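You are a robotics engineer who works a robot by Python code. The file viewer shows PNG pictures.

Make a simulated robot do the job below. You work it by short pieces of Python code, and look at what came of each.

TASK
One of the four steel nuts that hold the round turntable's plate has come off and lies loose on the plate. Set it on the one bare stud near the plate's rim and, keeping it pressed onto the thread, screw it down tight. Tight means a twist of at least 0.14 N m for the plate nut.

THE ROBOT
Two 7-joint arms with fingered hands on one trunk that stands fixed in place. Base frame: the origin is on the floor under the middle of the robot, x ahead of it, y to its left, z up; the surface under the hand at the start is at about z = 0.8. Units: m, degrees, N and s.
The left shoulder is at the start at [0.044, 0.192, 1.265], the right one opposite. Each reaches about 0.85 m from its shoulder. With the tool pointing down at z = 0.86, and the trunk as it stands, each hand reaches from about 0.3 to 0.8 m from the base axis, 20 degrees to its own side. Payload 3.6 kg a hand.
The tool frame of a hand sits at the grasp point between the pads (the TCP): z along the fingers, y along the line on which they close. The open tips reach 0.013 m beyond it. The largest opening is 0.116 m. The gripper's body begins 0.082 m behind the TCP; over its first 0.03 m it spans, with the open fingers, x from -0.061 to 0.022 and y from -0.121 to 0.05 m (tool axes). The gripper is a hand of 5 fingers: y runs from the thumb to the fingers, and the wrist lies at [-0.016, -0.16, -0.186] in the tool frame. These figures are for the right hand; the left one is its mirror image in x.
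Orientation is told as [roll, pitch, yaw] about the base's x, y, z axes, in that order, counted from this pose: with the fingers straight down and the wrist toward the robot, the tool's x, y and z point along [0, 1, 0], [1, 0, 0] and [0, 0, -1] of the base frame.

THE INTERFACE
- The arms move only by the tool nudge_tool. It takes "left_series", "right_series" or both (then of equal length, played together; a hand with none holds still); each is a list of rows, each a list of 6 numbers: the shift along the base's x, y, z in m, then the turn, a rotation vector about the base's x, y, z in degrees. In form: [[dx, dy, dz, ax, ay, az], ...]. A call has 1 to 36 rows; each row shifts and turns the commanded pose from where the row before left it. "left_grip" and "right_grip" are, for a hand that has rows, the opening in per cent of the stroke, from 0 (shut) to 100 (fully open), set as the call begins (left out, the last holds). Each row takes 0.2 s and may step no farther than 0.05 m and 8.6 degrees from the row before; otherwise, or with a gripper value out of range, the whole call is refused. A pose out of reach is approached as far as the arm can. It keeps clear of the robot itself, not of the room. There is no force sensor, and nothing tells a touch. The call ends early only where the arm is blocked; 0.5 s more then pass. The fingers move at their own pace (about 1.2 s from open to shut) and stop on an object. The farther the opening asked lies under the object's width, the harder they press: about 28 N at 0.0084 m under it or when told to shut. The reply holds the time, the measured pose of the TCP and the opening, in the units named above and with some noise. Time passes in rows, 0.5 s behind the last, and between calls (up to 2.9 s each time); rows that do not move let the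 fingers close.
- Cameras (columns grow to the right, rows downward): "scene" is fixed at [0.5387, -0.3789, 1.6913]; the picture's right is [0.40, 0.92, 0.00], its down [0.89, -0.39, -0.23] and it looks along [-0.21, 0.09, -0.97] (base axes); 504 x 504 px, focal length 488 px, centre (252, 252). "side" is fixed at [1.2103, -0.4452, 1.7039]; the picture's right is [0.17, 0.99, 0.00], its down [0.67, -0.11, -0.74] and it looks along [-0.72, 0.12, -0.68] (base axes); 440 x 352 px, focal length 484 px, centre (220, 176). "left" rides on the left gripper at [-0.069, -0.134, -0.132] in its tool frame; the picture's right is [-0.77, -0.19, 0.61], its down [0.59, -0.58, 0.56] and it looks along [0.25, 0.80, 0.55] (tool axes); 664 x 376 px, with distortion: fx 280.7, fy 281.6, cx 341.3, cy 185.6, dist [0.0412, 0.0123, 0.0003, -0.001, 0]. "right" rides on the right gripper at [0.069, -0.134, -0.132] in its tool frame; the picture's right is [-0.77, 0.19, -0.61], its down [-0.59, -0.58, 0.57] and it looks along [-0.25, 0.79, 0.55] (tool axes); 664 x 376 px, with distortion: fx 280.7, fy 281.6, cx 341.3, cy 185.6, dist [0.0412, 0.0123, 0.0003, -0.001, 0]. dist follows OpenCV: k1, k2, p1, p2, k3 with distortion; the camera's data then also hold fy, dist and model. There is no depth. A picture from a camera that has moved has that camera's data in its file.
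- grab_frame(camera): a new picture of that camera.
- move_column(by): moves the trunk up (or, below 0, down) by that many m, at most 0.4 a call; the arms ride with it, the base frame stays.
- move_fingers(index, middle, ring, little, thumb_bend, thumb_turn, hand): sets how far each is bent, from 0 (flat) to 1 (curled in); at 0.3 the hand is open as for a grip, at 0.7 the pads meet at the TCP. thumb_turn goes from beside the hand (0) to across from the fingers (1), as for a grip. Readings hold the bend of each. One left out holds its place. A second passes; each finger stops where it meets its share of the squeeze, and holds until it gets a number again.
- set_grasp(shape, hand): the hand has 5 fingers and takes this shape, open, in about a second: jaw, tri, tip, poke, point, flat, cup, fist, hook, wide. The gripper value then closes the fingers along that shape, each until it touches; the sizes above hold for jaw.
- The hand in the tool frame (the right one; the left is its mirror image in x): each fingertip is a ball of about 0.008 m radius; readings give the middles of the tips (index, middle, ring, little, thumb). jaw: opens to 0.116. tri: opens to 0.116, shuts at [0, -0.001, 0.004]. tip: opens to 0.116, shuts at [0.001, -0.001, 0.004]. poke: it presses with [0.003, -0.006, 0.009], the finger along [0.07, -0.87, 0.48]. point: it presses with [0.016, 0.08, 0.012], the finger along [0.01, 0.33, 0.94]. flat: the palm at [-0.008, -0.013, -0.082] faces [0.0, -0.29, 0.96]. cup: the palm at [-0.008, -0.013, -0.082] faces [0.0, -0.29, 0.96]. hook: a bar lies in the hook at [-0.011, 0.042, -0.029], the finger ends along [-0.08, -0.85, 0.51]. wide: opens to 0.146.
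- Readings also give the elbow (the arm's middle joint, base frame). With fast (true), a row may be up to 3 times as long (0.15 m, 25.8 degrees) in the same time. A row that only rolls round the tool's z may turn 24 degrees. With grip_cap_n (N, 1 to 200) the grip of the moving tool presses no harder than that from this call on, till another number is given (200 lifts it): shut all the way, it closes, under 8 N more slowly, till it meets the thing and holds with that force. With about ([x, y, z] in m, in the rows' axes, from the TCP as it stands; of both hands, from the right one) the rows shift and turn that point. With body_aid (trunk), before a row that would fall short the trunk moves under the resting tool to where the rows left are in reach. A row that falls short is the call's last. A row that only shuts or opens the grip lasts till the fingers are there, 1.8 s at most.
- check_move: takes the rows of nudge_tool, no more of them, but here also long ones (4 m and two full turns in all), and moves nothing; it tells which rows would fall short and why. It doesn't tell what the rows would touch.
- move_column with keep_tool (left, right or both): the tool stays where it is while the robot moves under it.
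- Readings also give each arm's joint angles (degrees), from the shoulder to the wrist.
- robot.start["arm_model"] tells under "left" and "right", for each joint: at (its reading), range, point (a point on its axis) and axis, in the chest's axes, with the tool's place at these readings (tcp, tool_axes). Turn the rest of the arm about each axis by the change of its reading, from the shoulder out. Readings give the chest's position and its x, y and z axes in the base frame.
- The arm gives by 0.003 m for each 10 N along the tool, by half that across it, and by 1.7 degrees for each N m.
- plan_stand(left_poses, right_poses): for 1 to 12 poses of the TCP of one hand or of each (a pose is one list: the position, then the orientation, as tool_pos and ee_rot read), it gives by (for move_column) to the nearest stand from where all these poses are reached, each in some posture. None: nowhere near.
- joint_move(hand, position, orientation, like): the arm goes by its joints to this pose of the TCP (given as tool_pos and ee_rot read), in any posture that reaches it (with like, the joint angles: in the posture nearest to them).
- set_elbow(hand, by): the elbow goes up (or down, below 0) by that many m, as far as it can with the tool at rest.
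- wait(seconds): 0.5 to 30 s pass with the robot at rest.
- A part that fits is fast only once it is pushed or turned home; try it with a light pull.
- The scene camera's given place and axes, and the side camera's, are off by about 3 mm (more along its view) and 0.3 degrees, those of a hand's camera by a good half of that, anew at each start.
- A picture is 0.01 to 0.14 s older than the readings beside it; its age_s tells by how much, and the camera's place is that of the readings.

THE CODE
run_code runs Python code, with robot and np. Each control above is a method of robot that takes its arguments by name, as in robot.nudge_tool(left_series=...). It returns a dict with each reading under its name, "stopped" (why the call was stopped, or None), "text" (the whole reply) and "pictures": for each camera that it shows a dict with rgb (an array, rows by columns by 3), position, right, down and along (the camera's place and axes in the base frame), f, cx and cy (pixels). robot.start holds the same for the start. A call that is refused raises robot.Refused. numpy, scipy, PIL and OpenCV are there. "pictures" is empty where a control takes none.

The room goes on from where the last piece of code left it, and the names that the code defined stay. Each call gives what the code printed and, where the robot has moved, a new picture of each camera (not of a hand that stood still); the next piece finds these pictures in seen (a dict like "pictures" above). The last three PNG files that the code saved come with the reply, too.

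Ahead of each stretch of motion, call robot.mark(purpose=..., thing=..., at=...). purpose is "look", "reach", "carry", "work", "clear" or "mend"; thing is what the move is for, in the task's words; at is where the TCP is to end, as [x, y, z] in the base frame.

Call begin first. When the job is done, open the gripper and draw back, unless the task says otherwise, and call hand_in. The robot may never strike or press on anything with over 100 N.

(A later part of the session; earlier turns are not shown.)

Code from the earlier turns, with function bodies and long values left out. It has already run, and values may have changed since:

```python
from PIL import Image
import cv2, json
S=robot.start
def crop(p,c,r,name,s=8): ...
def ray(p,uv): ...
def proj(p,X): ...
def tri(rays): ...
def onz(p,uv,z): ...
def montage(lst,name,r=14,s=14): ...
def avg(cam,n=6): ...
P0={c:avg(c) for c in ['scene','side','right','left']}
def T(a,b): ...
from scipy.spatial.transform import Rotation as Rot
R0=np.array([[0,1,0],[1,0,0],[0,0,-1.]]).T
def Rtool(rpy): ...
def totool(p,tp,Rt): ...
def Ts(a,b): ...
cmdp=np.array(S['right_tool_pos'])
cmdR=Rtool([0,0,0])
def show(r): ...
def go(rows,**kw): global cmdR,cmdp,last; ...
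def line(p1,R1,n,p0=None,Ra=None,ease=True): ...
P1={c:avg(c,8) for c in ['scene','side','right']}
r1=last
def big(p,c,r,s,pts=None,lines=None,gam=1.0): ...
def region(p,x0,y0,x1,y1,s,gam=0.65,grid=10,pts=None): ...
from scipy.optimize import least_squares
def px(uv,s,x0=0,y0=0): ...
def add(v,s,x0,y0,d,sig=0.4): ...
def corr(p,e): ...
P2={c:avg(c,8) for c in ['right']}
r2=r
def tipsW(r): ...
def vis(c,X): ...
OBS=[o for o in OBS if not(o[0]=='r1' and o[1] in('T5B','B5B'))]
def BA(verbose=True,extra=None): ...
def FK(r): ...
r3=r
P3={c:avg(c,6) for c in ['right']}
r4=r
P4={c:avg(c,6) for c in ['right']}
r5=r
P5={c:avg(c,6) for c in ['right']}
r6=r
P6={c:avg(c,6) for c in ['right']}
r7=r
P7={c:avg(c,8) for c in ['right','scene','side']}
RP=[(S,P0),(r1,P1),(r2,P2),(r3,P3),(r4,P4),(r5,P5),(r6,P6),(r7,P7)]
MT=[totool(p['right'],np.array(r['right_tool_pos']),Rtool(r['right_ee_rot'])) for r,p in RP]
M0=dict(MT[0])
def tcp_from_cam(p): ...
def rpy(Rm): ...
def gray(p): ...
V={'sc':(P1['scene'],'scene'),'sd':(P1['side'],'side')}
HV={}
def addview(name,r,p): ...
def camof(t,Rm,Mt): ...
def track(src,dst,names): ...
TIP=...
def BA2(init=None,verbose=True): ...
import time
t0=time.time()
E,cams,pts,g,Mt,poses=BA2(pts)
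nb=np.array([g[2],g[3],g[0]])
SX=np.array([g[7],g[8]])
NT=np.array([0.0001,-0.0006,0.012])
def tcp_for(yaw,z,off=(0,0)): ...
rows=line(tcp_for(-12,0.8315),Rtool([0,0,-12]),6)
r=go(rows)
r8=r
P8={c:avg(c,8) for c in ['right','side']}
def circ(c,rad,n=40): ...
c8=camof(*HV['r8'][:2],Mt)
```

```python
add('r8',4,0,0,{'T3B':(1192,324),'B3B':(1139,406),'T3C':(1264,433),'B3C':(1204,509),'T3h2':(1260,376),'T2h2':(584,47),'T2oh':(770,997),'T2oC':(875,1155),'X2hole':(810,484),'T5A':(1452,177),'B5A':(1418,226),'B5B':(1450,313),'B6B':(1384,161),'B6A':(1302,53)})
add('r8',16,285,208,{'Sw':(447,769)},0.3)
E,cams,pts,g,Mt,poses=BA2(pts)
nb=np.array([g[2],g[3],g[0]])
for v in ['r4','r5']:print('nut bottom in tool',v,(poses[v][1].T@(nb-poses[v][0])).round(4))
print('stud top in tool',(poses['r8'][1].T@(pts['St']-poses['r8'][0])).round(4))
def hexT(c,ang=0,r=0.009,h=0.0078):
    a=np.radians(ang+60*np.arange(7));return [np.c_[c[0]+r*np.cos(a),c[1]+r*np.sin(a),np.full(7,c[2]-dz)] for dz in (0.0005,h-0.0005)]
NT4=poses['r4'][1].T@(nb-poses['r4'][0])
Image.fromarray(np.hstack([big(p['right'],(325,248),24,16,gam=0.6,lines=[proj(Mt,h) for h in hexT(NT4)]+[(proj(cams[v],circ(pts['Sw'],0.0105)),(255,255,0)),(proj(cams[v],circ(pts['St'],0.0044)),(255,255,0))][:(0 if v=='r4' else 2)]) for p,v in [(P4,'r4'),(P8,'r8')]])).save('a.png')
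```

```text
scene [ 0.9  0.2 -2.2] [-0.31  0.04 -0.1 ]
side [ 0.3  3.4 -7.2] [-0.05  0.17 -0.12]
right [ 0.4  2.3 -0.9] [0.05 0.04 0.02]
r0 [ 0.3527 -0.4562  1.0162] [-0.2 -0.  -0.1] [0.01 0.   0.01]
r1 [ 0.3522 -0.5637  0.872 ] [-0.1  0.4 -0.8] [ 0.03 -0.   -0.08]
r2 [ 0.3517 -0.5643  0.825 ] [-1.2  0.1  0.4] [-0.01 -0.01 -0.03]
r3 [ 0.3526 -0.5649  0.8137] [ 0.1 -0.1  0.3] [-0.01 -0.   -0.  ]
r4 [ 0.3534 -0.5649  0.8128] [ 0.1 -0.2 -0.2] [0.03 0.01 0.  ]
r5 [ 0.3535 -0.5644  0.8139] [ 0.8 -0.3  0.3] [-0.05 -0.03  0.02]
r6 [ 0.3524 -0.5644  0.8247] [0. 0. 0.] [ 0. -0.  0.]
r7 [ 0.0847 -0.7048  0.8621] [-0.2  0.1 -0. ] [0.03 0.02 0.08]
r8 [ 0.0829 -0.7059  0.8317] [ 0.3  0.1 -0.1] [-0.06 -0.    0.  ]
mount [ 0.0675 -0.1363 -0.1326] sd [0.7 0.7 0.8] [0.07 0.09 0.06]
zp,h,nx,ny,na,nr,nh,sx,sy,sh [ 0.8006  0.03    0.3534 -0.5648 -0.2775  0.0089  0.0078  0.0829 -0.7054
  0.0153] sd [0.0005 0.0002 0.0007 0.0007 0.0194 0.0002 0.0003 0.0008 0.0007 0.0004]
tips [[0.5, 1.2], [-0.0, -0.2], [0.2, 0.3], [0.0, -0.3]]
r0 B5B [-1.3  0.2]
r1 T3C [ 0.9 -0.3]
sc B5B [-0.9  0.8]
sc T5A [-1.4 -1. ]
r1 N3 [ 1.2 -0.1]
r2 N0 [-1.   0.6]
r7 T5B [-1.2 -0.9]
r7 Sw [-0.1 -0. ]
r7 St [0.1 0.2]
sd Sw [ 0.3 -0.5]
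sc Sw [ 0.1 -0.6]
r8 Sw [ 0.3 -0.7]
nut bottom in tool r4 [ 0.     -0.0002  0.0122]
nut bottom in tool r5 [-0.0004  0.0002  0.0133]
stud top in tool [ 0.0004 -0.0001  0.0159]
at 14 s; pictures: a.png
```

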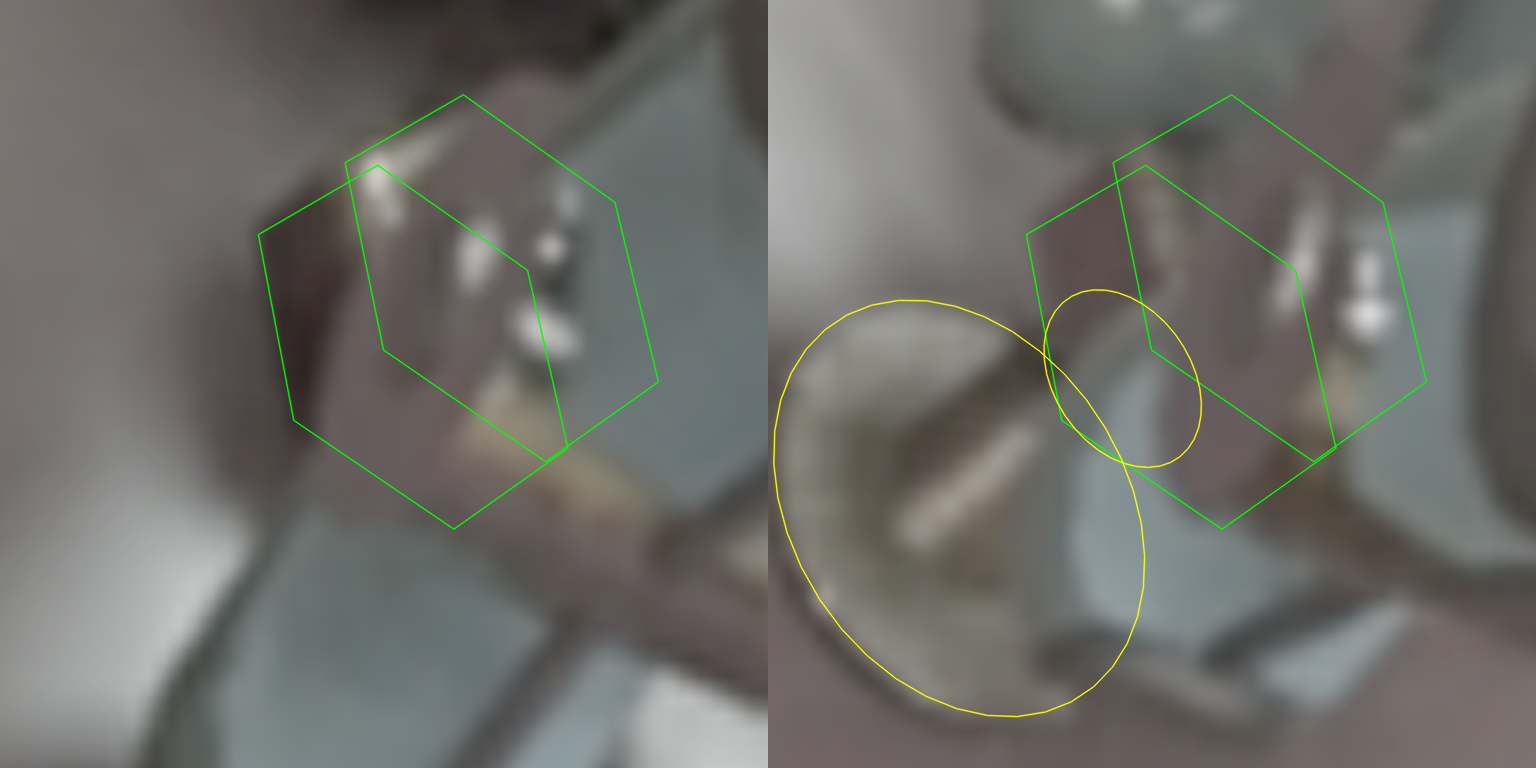

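```python
r=go(line(cmdp+[0,0.0002,-0.0062],cmdR,4));show(r);r9=r
P9={c:avg(c,6) for c in ['right']}
addview('r9',r9,P9['right']);print(cmdp,HV['r9'][0],FK(r9),FK(r8))
def look(p,v,name='a.png'):
    c=camof(*HV[v][:2],Mt)
    L=[proj(Mt,h) for h in hexT(NT4)]+[(proj(c,circ(pts['Sw'],0.0105)),(255,255,0))]
    Image.fromarray(np.hstack([big(p,(325,246),27,14,gam=0.55),big(p,(325,246),27,14,gam=0.55,lines=L)])).save(name)
look(P9['right'],'r9')
```

```text
t 15.4 stopped None
  right_tool_pos [0.0832, -0.7037, 0.8277]
  right_ee_rot [0.0, 0.2, -12.2]
  right_gripper_width 0.0077
  right_bend [0.68, 0.69, 1.0, 1.0, 0.66, 1.0]
  right_fingertips [[0.0099, 0.0099, 0.0049], [-0.0104, 0.0094, 0.0044], [-0.0257, -0.0252, -0.0648], [-0.0379, -0.0259, -0.0721], [-0.0001, -0.0137, 0.0024]]
  right_joint angles [-36.3, 45.8, 46.9, 51.9, 114.1, -58.3, -83.8]
  right_elbow [-0.1246, -0.4156, 1.1086]
  chest position [0.0143, -0.0001, 1.2633]
[ 0.08363782 -0.7050894   0.8253    ] [ 0.08351408 -0.70443363  0.82778593] [ 0.08338443 -0.7048023   0.82767999] [ 0.08249737 -0.70550557  0.83255812]
at 15 s; pictures: scene, right, side, a.png
```

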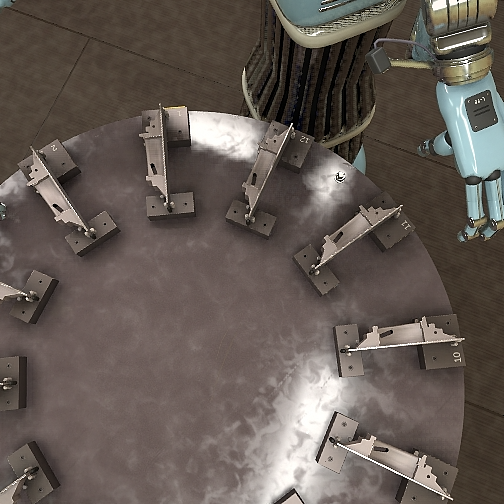

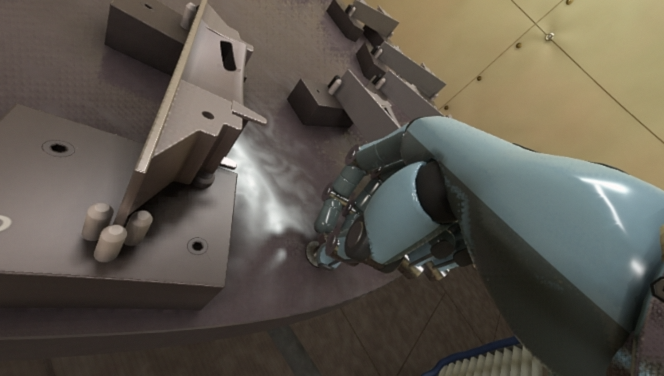

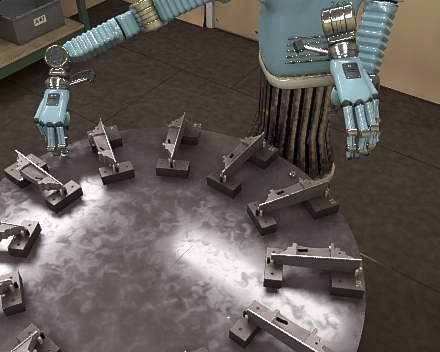

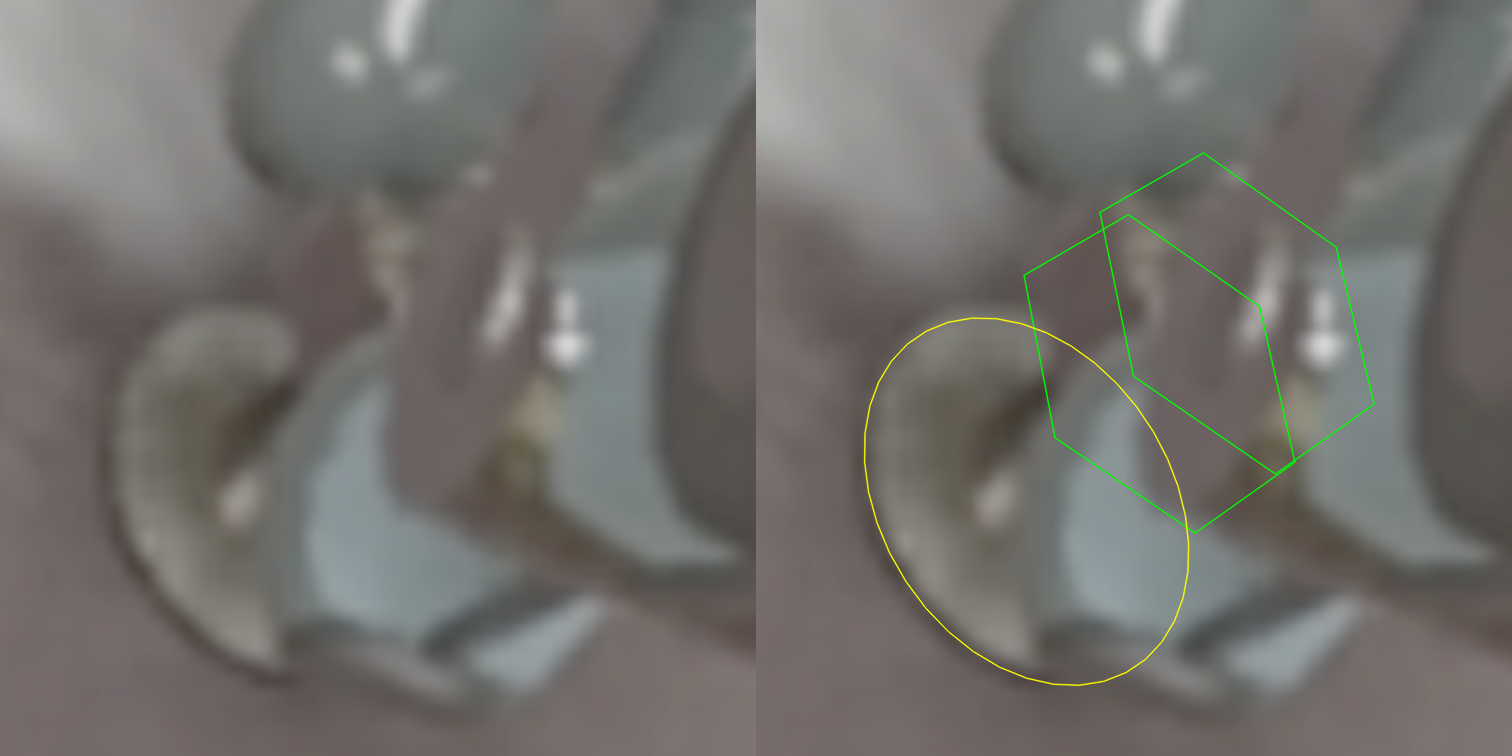

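```python
def pnp(v,verbose=True):
    oo=[o for o in OBS if o[0]==v and o[1] in pts]
    X=np.array([pts[o[1]] for o in oo]);U=np.array([o[2] for o in oo]);sg=np.array([o[3] for o in oo])[:,None]
    def res(e):
        c=camof(HV[v][0]+e[:3],Rot.from_rotvec(e[3:]).as_matrix()@HV[v][1],Mt)
        return np.r_[((proj(c,X)-U)/sg).ravel(),e/np.array([.0006]*3+[.001]*3)]
    s=least_squares(res,np.zeros(6),x_scale=0.001,loss='soft_l1')
    t=HV[v][0]+s.x[:3];Rm=Rot.from_rotvec(s.x[3:]).as_matrix()@HV[v][1]
    if verbose:print(v,'n',len(oo),'pose',t.round(4),rpy(Rm).round(2),'rms',np.sqrt(np.mean(res(s.x)[:-6]**2)).round(2),'stud top in tool',(Rm.T@(pts['St']-t)).round(4))
    return t,Rm
track('r8','r9',[o[1] for o in OBS if o[0]=='r8' and o[1]!='Sw'])
pnp('r8');pnp('r9')
for a in [(-12,-180),]:
    print(robot.check_move(right_series=[[0,0,-0.0001,0,0,-12]]*14)['text'])
```

```text
r8 n 15 pose [ 0.0829 -0.7059  0.8318] [  0.11   0.19 -12.14] rms 0.55 stud top in tool [ 0.0004 -0.0001  0.0159]
r9 n 14 pose [ 0.0833 -0.705   0.827 ] [ 1.000e-02  2.100e-01 -1.219e+01] rms 0.53 stud top in tool [-0.0005 -0.0003  0.0111]
every row is in reach
right fingertips at the last pose, as now bent (base frame): [[0.073, -0.715, 0.82], [0.074, -0.695, 0.821], [0.108, -0.679, 0.89], [0.11, -0.667, 0.897], [0.097, -0.705, 0.822]]
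at 15 s; pictures: scene, side
```

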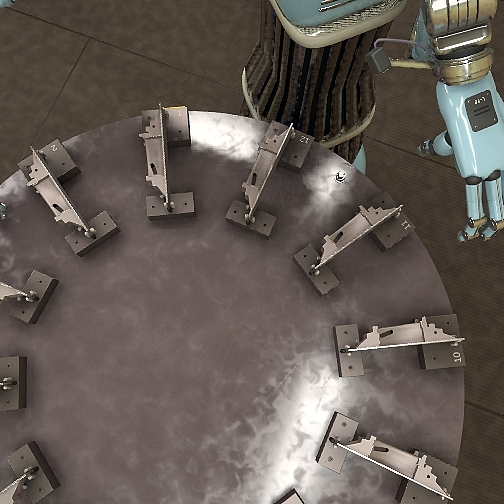

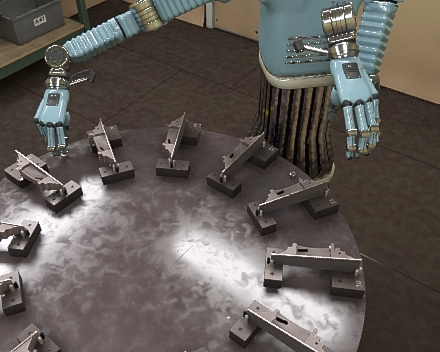

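```python
def turn(dyaw,dz,n,ramp=2):
    w=np.ones(n)
    for i in range(ramp): w[i]=w[-1-i]=(i+1)/(ramp+1)
    w/=w.sum()
    return [[0,0,dz*x,0,0,dyaw*x] for x in w]
robot.mark(purpose='work',thing='screw the plate nut onto the stud',at=[0.083,-0.705,0.826])
rows=turn(-168,-0.0008,22)
for i in range(6): rows[i][0]+=-0.0004/6; rows[i][1]+=-0.0003/6
r=go(rows);show(r);r10=r
P10={c:avg(c,6) for c in ['right']}
addview('r10',r10,P10['right']);print(cmdp,HV['r10'][0],FK(r10))
look(P10['right'],'r10')
```

```text
t 20.2 stopped None
  right_tool_pos [0.0831, -0.7042, 0.826]
  right_ee_rot [0.1, -0.2, -179.8]
  right_gripper_width 0.0077
  right_bend [0.68, 0.7, 1.0, 1.0, 0.66, 1.0]
  right_fingertips [[0.0099, 0.0099, 0.0049], [-0.0104, 0.0094, 0.0044], [-0.0257, -0.0252, -0.0648], [-0.0379, -0.0259, -0.0721], [-0.0001, -0.0137, 0.0024]]
  right_joint angles [20.6, 45.5, 66.2, 33.8, -44.0, -101.0, 110.8]
  right_elbow [0.1357, -0.4289, 1.0783]
  chest position [0.0146, -0.0005, 1.2635]
[ 0.08323782 -0.7053894   0.8245    ] [ 0.08201888 -0.70394997  0.82590947] [ 0.08155406 -0.70462438  0.82633195]
at 20 s; pictures: scene, right, side, a.png
```

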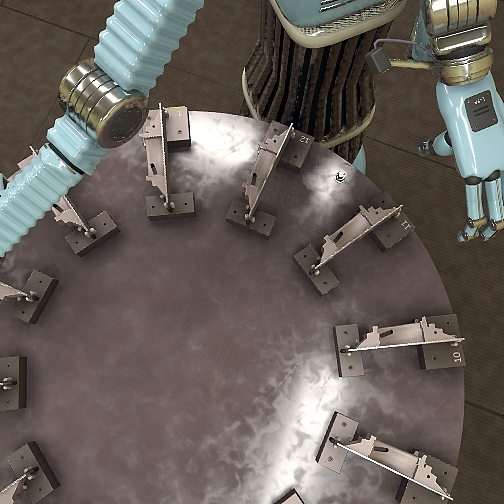

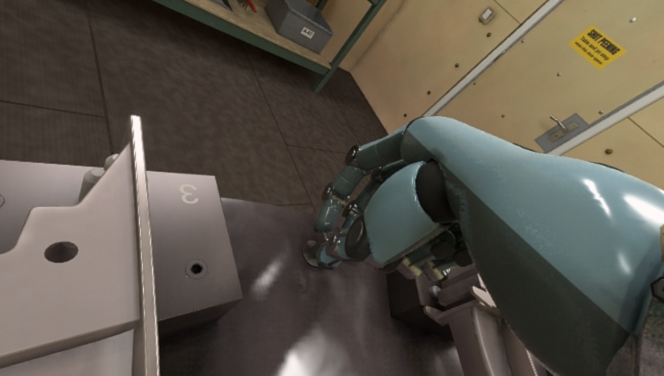

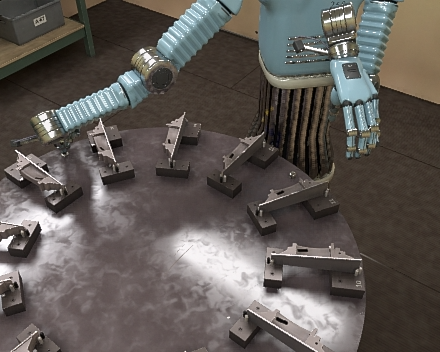

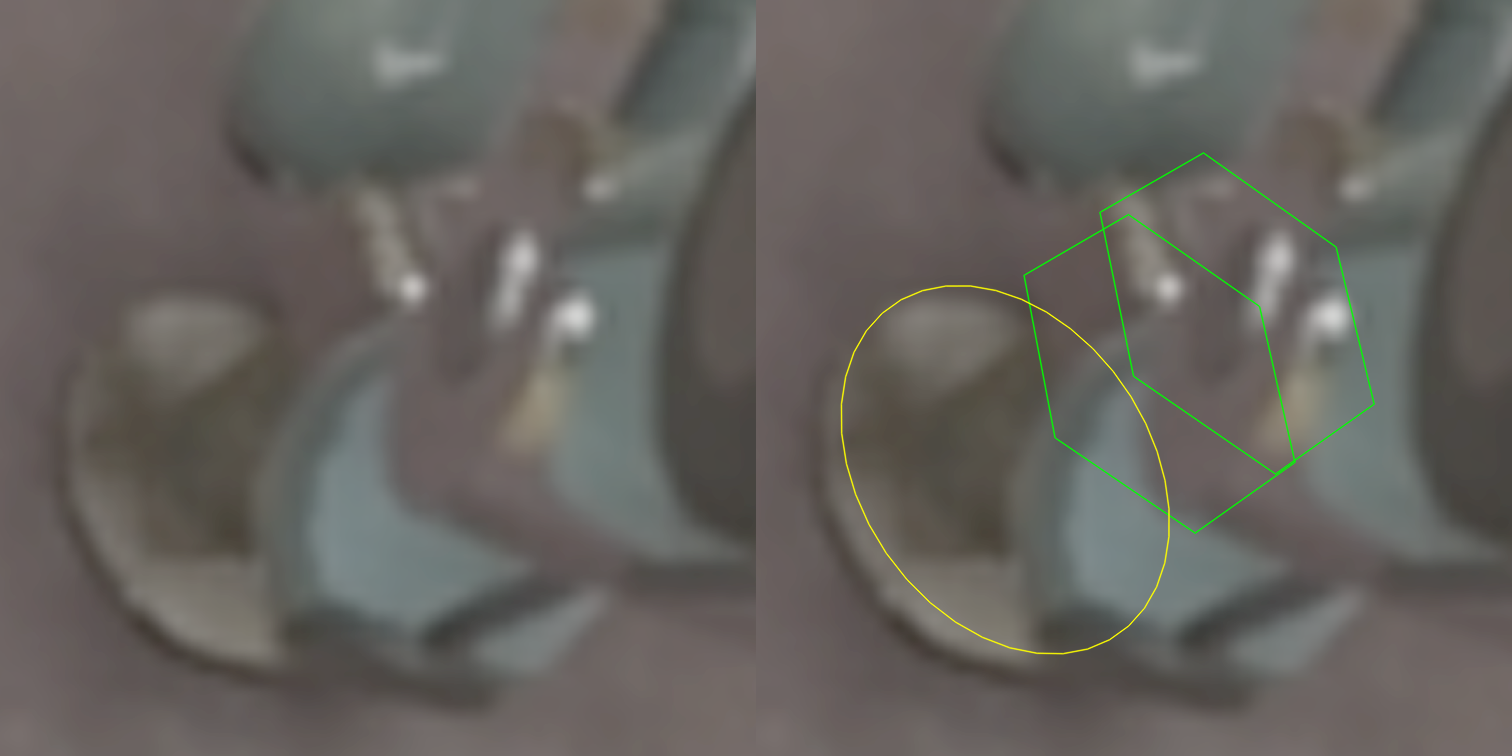

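```python
c10=camof(*HV['r10'][:2],Mt)
Image.fromarray(region(P10['right'],100,100,540,376,4,gam=0.55,pts=vis(c10,[pts[k] for k in pts if k[0] in 'TBX']))).save('a.png')
def enh(p,c,r,s,lo=40,hi=130):
    a=big(p,c,r,s).astype(float);return np.clip((a-lo*0.5)/(hi-lo*0.5)*255,0,255).astype(np.uint8)
P10['right']=avg('right',16);P10['side']=avg('side',8)
Image.fromarray(np.hstack([enh(p['right'],(322,248),22,13,20,110) for p in [P8,P9,P10]])).save('b.png')
Image.fromarray(np.hstack([big(p['side'],(62,146),16,18,gam=0.8) for p in [P0,P8,P10]])).save('c.png')
```

```text
at 20 s; pictures: a.png, b.png, c.png
```

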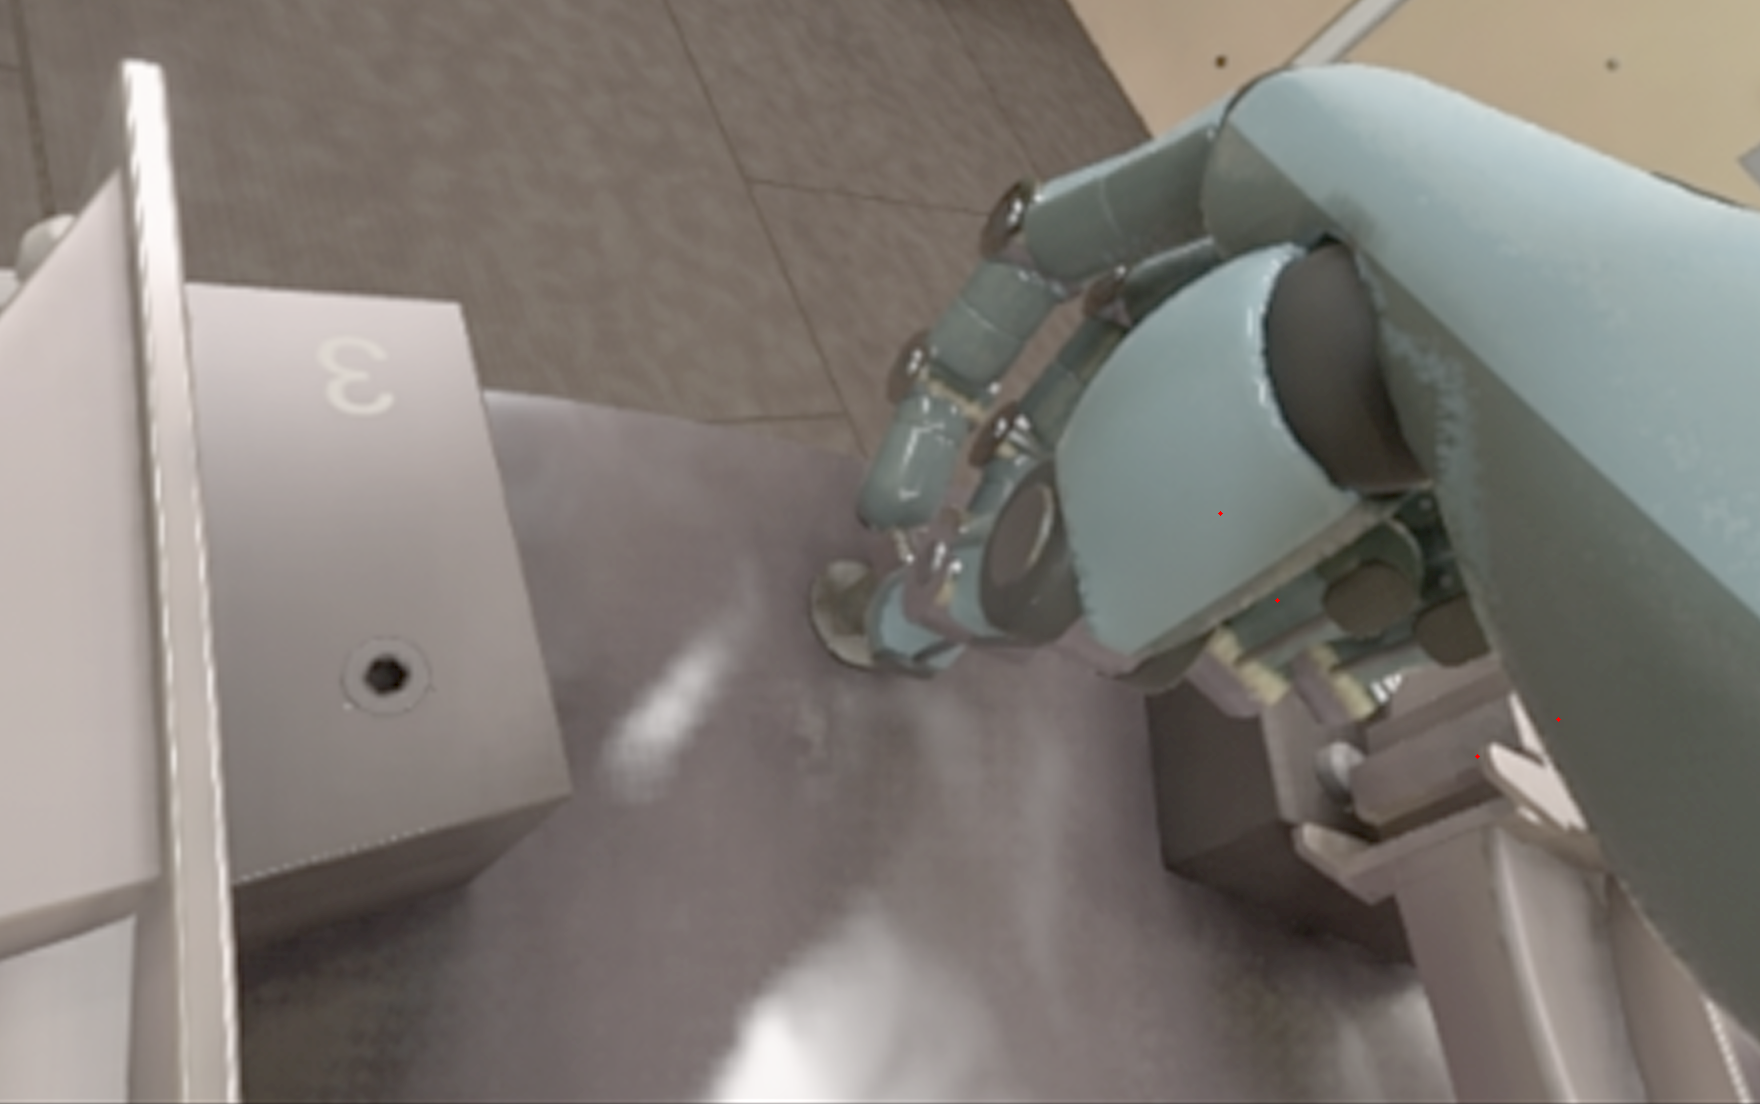

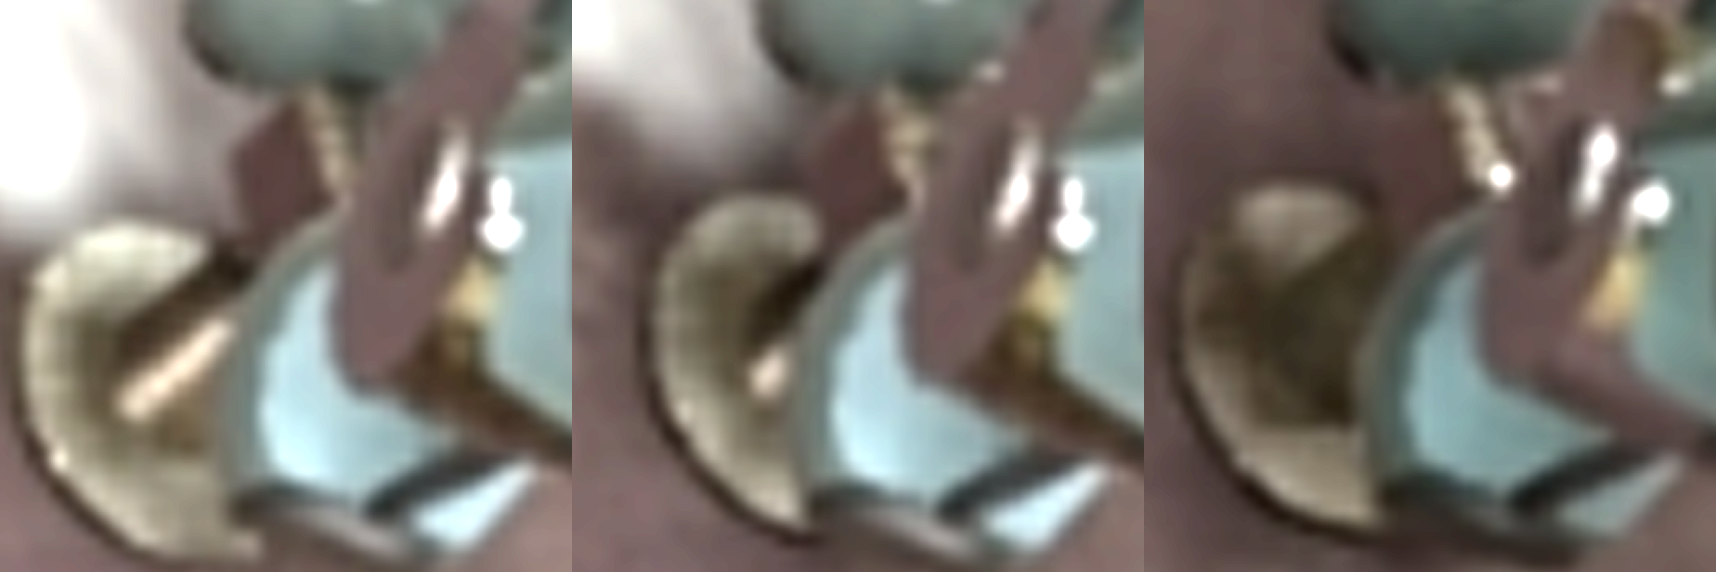

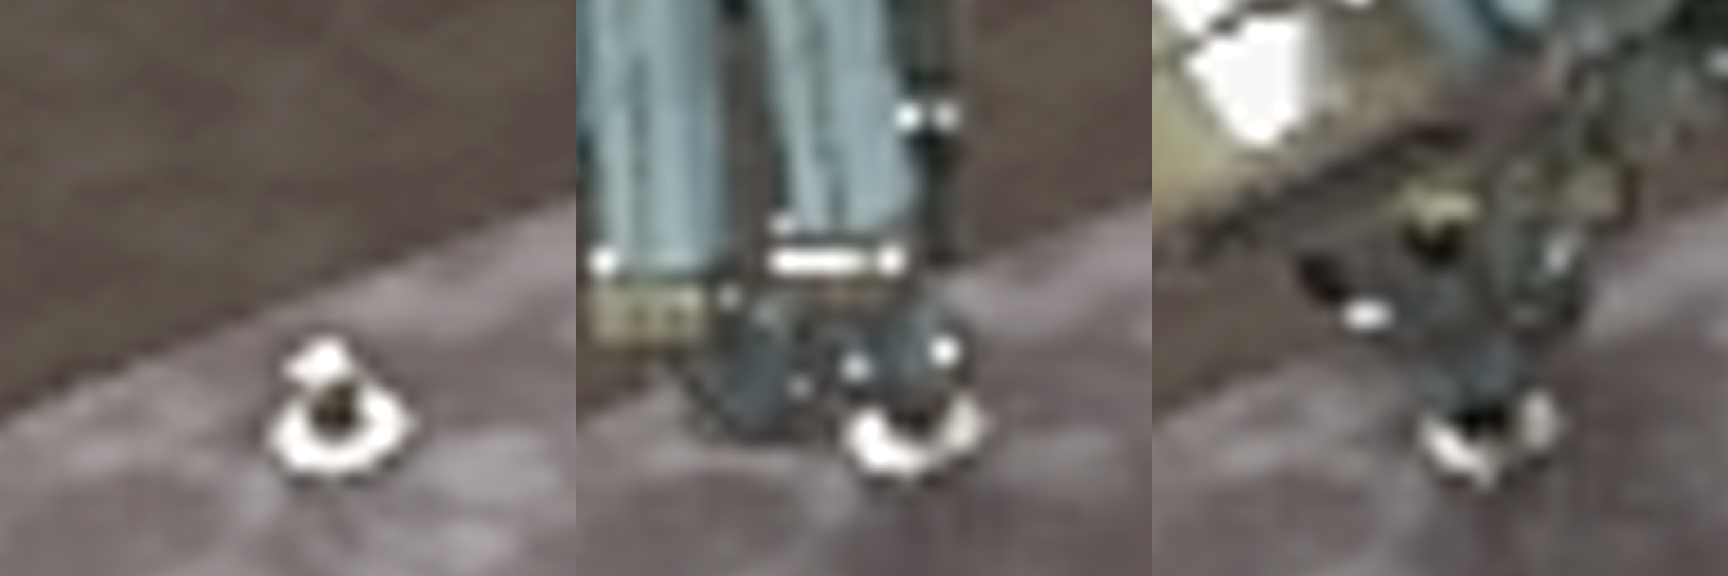

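```python
from scipy.ndimage import map_coordinates,gaussian_filter
def circT(c,rad,a): return np.c_[c[0]+rad*np.cos(a),c[1]+rad*np.sin(a),np.full(len(a),c[2])]
def rimfit(p,c0,rad=0.0105,arc=(-75,85),fitr=False,it=3,span=2.5,ret=False):
    # washer's top rim in the tool frame, height fixed
    G=gray(p).astype(float);c=np.array(c0,float)
    a=np.radians(np.linspace(arc[0],arc[1],40))
    for k in range(it):
        U=proj(Mt,circT(c,rad,a));N=proj(Mt,circT(c,rad+1e-4,a))-U
        Tn=proj(Mt,circT(c,rad,a+1e-3))-U;N=np.c_[Tn[:,1],-Tn[:,0]]*np.sign((np.c_[Tn[:,1],-Tn[:,0]]*N).sum(1))[:,None];N/=np.linalg.norm(N,axis=1)[:,None]
        s=np.linspace(-span,span,51);Q=U[:,None]+s[None,:,None]*N[:,None]
        I=map_coordinates(G,[Q[...,1],Q[...,0]],order=3);D=-np.gradient(I,axis=1)
        j=D.argmax(1);w=np.clip(D.max(1)/np.median(D.max(1)),0,1.2);Eg=Q[np.arange(len(a)),j]
        def res(x):
            return w*((proj(Mt,circT([x[0],x[1],c[2]],x[2] if fitr else rad,a))-Eg)*N).sum(1)
        x=least_squares(res,[c[0],c[1],rad],x_scale=1e-3,loss='soft_l1',f_scale=0.2).x
        c[:2]=x[:2];rad=x[2] if fitr else rad;span=1.5
    return (c,rad,Eg) if ret else (c,rad)
out=[]
for v,p,z in [('r7',P7,None),('r8',P8,None),('r9',P9,0.827),('r10',P10,0.826)]:
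    t,Rm=poses[v] if v in poses else HV[v][:2]
    t=t.copy()
    if z:t[2]=z
    c0=Rm.T@(pts['Sw']-t)
    if v=='r7':
        c,RW=rimfit(p['right'],c0,arc=(-150,100),fitr=True);print('radius',RW,c.round(4))
    if v=='r10':c0[:2]=[0.0022,-0.002]
    c,_,Eg=rimfit(p['right'],c0,rad=RW,arc=(-70,85),ret=True)
    print(v,'pred',(Rm.T@(pts['Sw']-t)).round(4),'fit',c.round(4),'world',(t+Rm@c).round(4))
    cc=proj(Mt,c)[0]
    out.append(big(p['right'],cc,18,12,gam=0.55,pts=Eg,lines=[proj(Mt,circT(c,RW,np.linspace(0,6.29,50)))]))
Image.fromarray(np.hstack(out)).save('a.png')
```

```text
radius 0.010368225837663815 [-0.0012 -0.0011  0.0595]
r7 pred [-0.0013 -0.0014  0.0595] fit [-0.0012 -0.0011  0.0595] world [ 0.0832 -0.7055  0.8026]
r8 pred [ 0.0004 -0.      0.0292] fit [ 0.0001 -0.0004  0.0292] world [ 0.0825 -0.7056  0.8026]
r9 pred [-0.0011 -0.0003  0.0244] fit [-0.0009 -0.0004  0.0244] world [ 0.0829 -0.7052  0.8026]
r10 pred [ 0.0015 -0.001   0.0234] fit [ 0.0021 -0.0025  0.0234] world [ 0.0844 -0.7061  0.8026]
at 20 s; pictures: a.png
```

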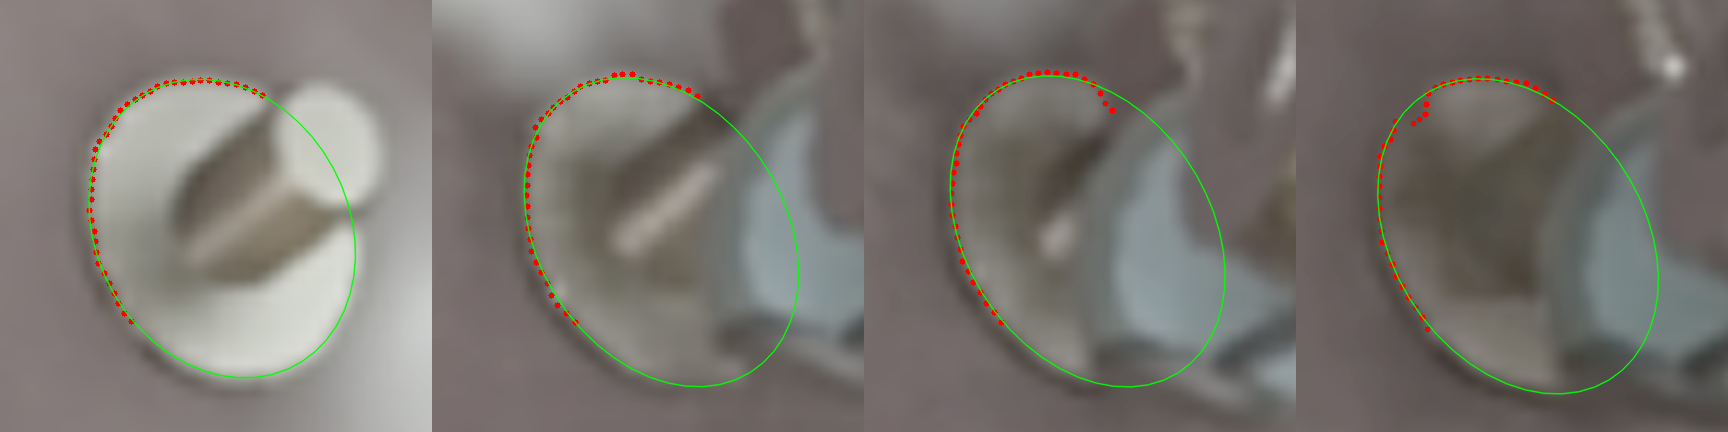

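```python
robot.mark(purpose='mend',thing='re-centre the plate nut on the stud',at=[0.084,-0.706,0.826])
def state(name,r,zguess=None,c0=None,n=10,fn='a.png'):
    p=avg('right',n);addview(name,r,p);t,Rm=HV[name][:2]
    fk=FK(r);tt=(2*t+fk-[0,0,0.0003])/3
    z=tt[2] if zguess is None else zguess
    c=Rm.T@(pts['Sw']-np.r_[tt[:2],z])
    if c0 is not None:c[:2]=c0
    c,_,Eg=rimfit(p,c,rad=RW,arc=(-70,60),ret=True)
    print(name,'cmd',cmdp.round(4),'meas',t.round(4),'fk',fk.round(4),'rpy',rpy(Rm).round(2),'stud in tool',c.round(4))
    L=[proj(Mt,h) for h in hexT(NT4)]+[(proj(Mt,circT(c,RW,np.linspace(0,6.29,50))),(255,255,0))]
    if fn:Image.fromarray(np.hstack([enh(p,(325,246),27,14,20,140),big(p,(325,246),27,14,gam=0.55,lines=L,pts=Eg)])).save(fn)
    return p,c
r=go(line(cmdp+[0.0021,-0.0020,0],cmdR,3));show(r);r11=r
p11,c11=state('r11',r)
```

```text
t 21.5 stopped None
  right_tool_pos [0.0841, -0.7069, 0.8263]
  right_ee_rot [-0.1, -0.1, -179.6]
  right_gripper_width 0.0077
  right_bend [0.68, 0.7, 1.0, 1.0, 0.66, 1.0]
  right_fingertips [[0.0099, 0.0099, 0.0049], [-0.0104, 0.0094, 0.0044], [-0.0257, -0.0252, -0.0648], [-0.0379, -0.0259, -0.0721], [0.0004, -0.0137, 0.003]]
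  right_joint angles [21.3, 46.4, 66.0, 31.8, -44.0, -100.3, 111.3]
  right_elbow [0.1372, -0.4288, 1.0857]
  chest position [0.0143, -0.0005, 1.2635]
r11 cmd [ 0.0853 -0.7074  0.8245] meas [ 0.0839 -0.7069  0.8261] fk [ 0.0842 -0.7062  0.8263] rpy [-1.1000e-01 -1.3000e-01 -1.7966e+02] stud in tool [ 0.0003 -0.0003  0.0234]
at 22 s; pictures: scene, side, a.png
```

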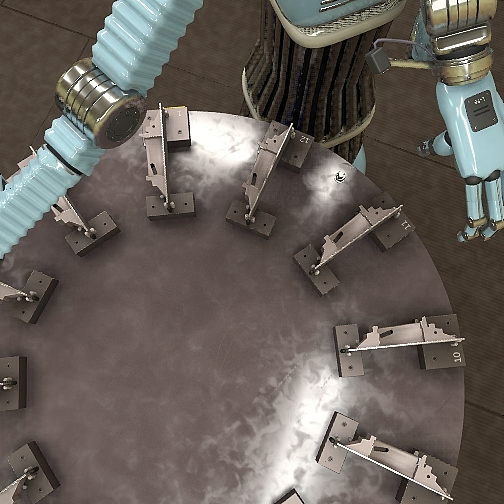

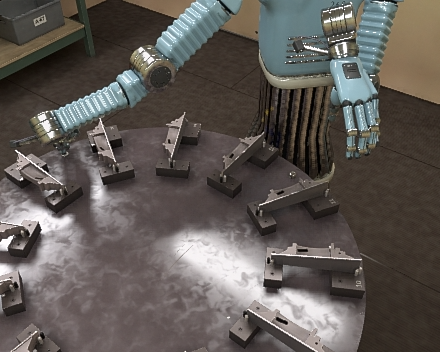

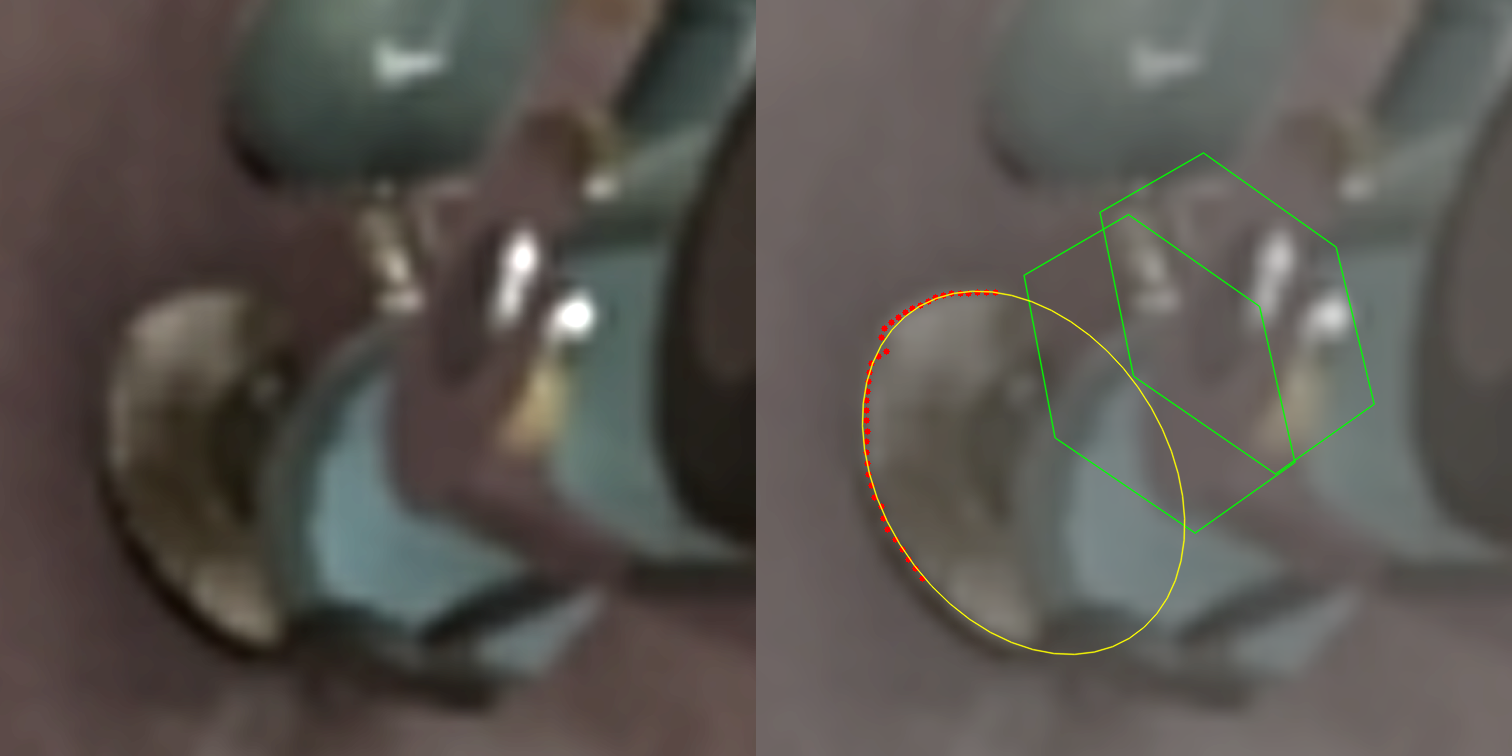

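```python
p11=avg('right',30)
def enh2(p,c,r,s,lo,hi):
    x0,y0=int(c[0]-r),int(c[1]-r)
    M=np.array([[1/s,0,x0+0.5/s-0.5],[0,1/s,y0+0.5/s-0.5]])
    a=cv2.warpAffine(p['rgb'].astype(np.float32),M,(2*r*s,2*r*s),flags=cv2.INTER_CUBIC|cv2.WARP_INVERSE_MAP)
    a=np.clip((a-lo)/(hi-lo)*255,0,255).astype(np.uint8).copy()
    for h in hexT(NT4):
        L=(proj(Mt,h)-[x0,y0]+0.5)*s-0.5
        cv2.polylines(a,[np.round(L*16).astype(np.int32)],False,(0,255,0),1,cv2.LINE_AA,4)
    return a
ims=[enh2(p,(324,240),13,22,lo,hi) for p,lo,hi in [(P4['right'],5,100),(P5['right'],5,80),(P7['right'],25,110),(P8['right'],25,100),(P9['right'],25,90),(p11,25,75)]]
Image.fromarray(np.vstack([np.hstack(ims[:3]),np.hstack(ims[3:])])).save('a.png')
# stud and hole diameters
G=gray(P7['right']).astype(float)
t,Rm=poses['r7'];c,rs,Eg=rimfit(P7['right'],Rm.T@(pts['St']-t),rad=0.0044,arc=(-180,180),fitr=True,ret=True,span=1.5);print('stud top',c.round(4),rs)
# rectified top view of the nut from r1
def rect(p,cam,c,half=0.013,n=600):
    u=np.linspace(-half,half,n);X=np.array([[c[0]+a,c[1]-b,c[2]] for b in u for a in u]);U=proj(cam,X).reshape(n,n,2).astype(np.float32)
    return cv2.remap(p['rgb'],U[...,0],U[...,1],cv2.INTER_CUBIC)
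a=rect(P1['right'],cams['r1'],pts['Nc']);b=rect(P7['right'],cams['r7'],pts['St']);c_=rect(P1['scene'],cams['sc'],pts['Nc'])
for im in (a,b,c_):
    for rr in (0.004,0.005,0.008):cv2.circle(im,(300,300),int(rr/0.013*300),(255,0,0),1)
Image.fromarray(np.hstack([a,b,c_])).save('b.png')
```

```text
stud top [-0.0012 -0.0013  0.0462] 0.00398253454353369
at 22 s; pictures: a.png, b.png
```

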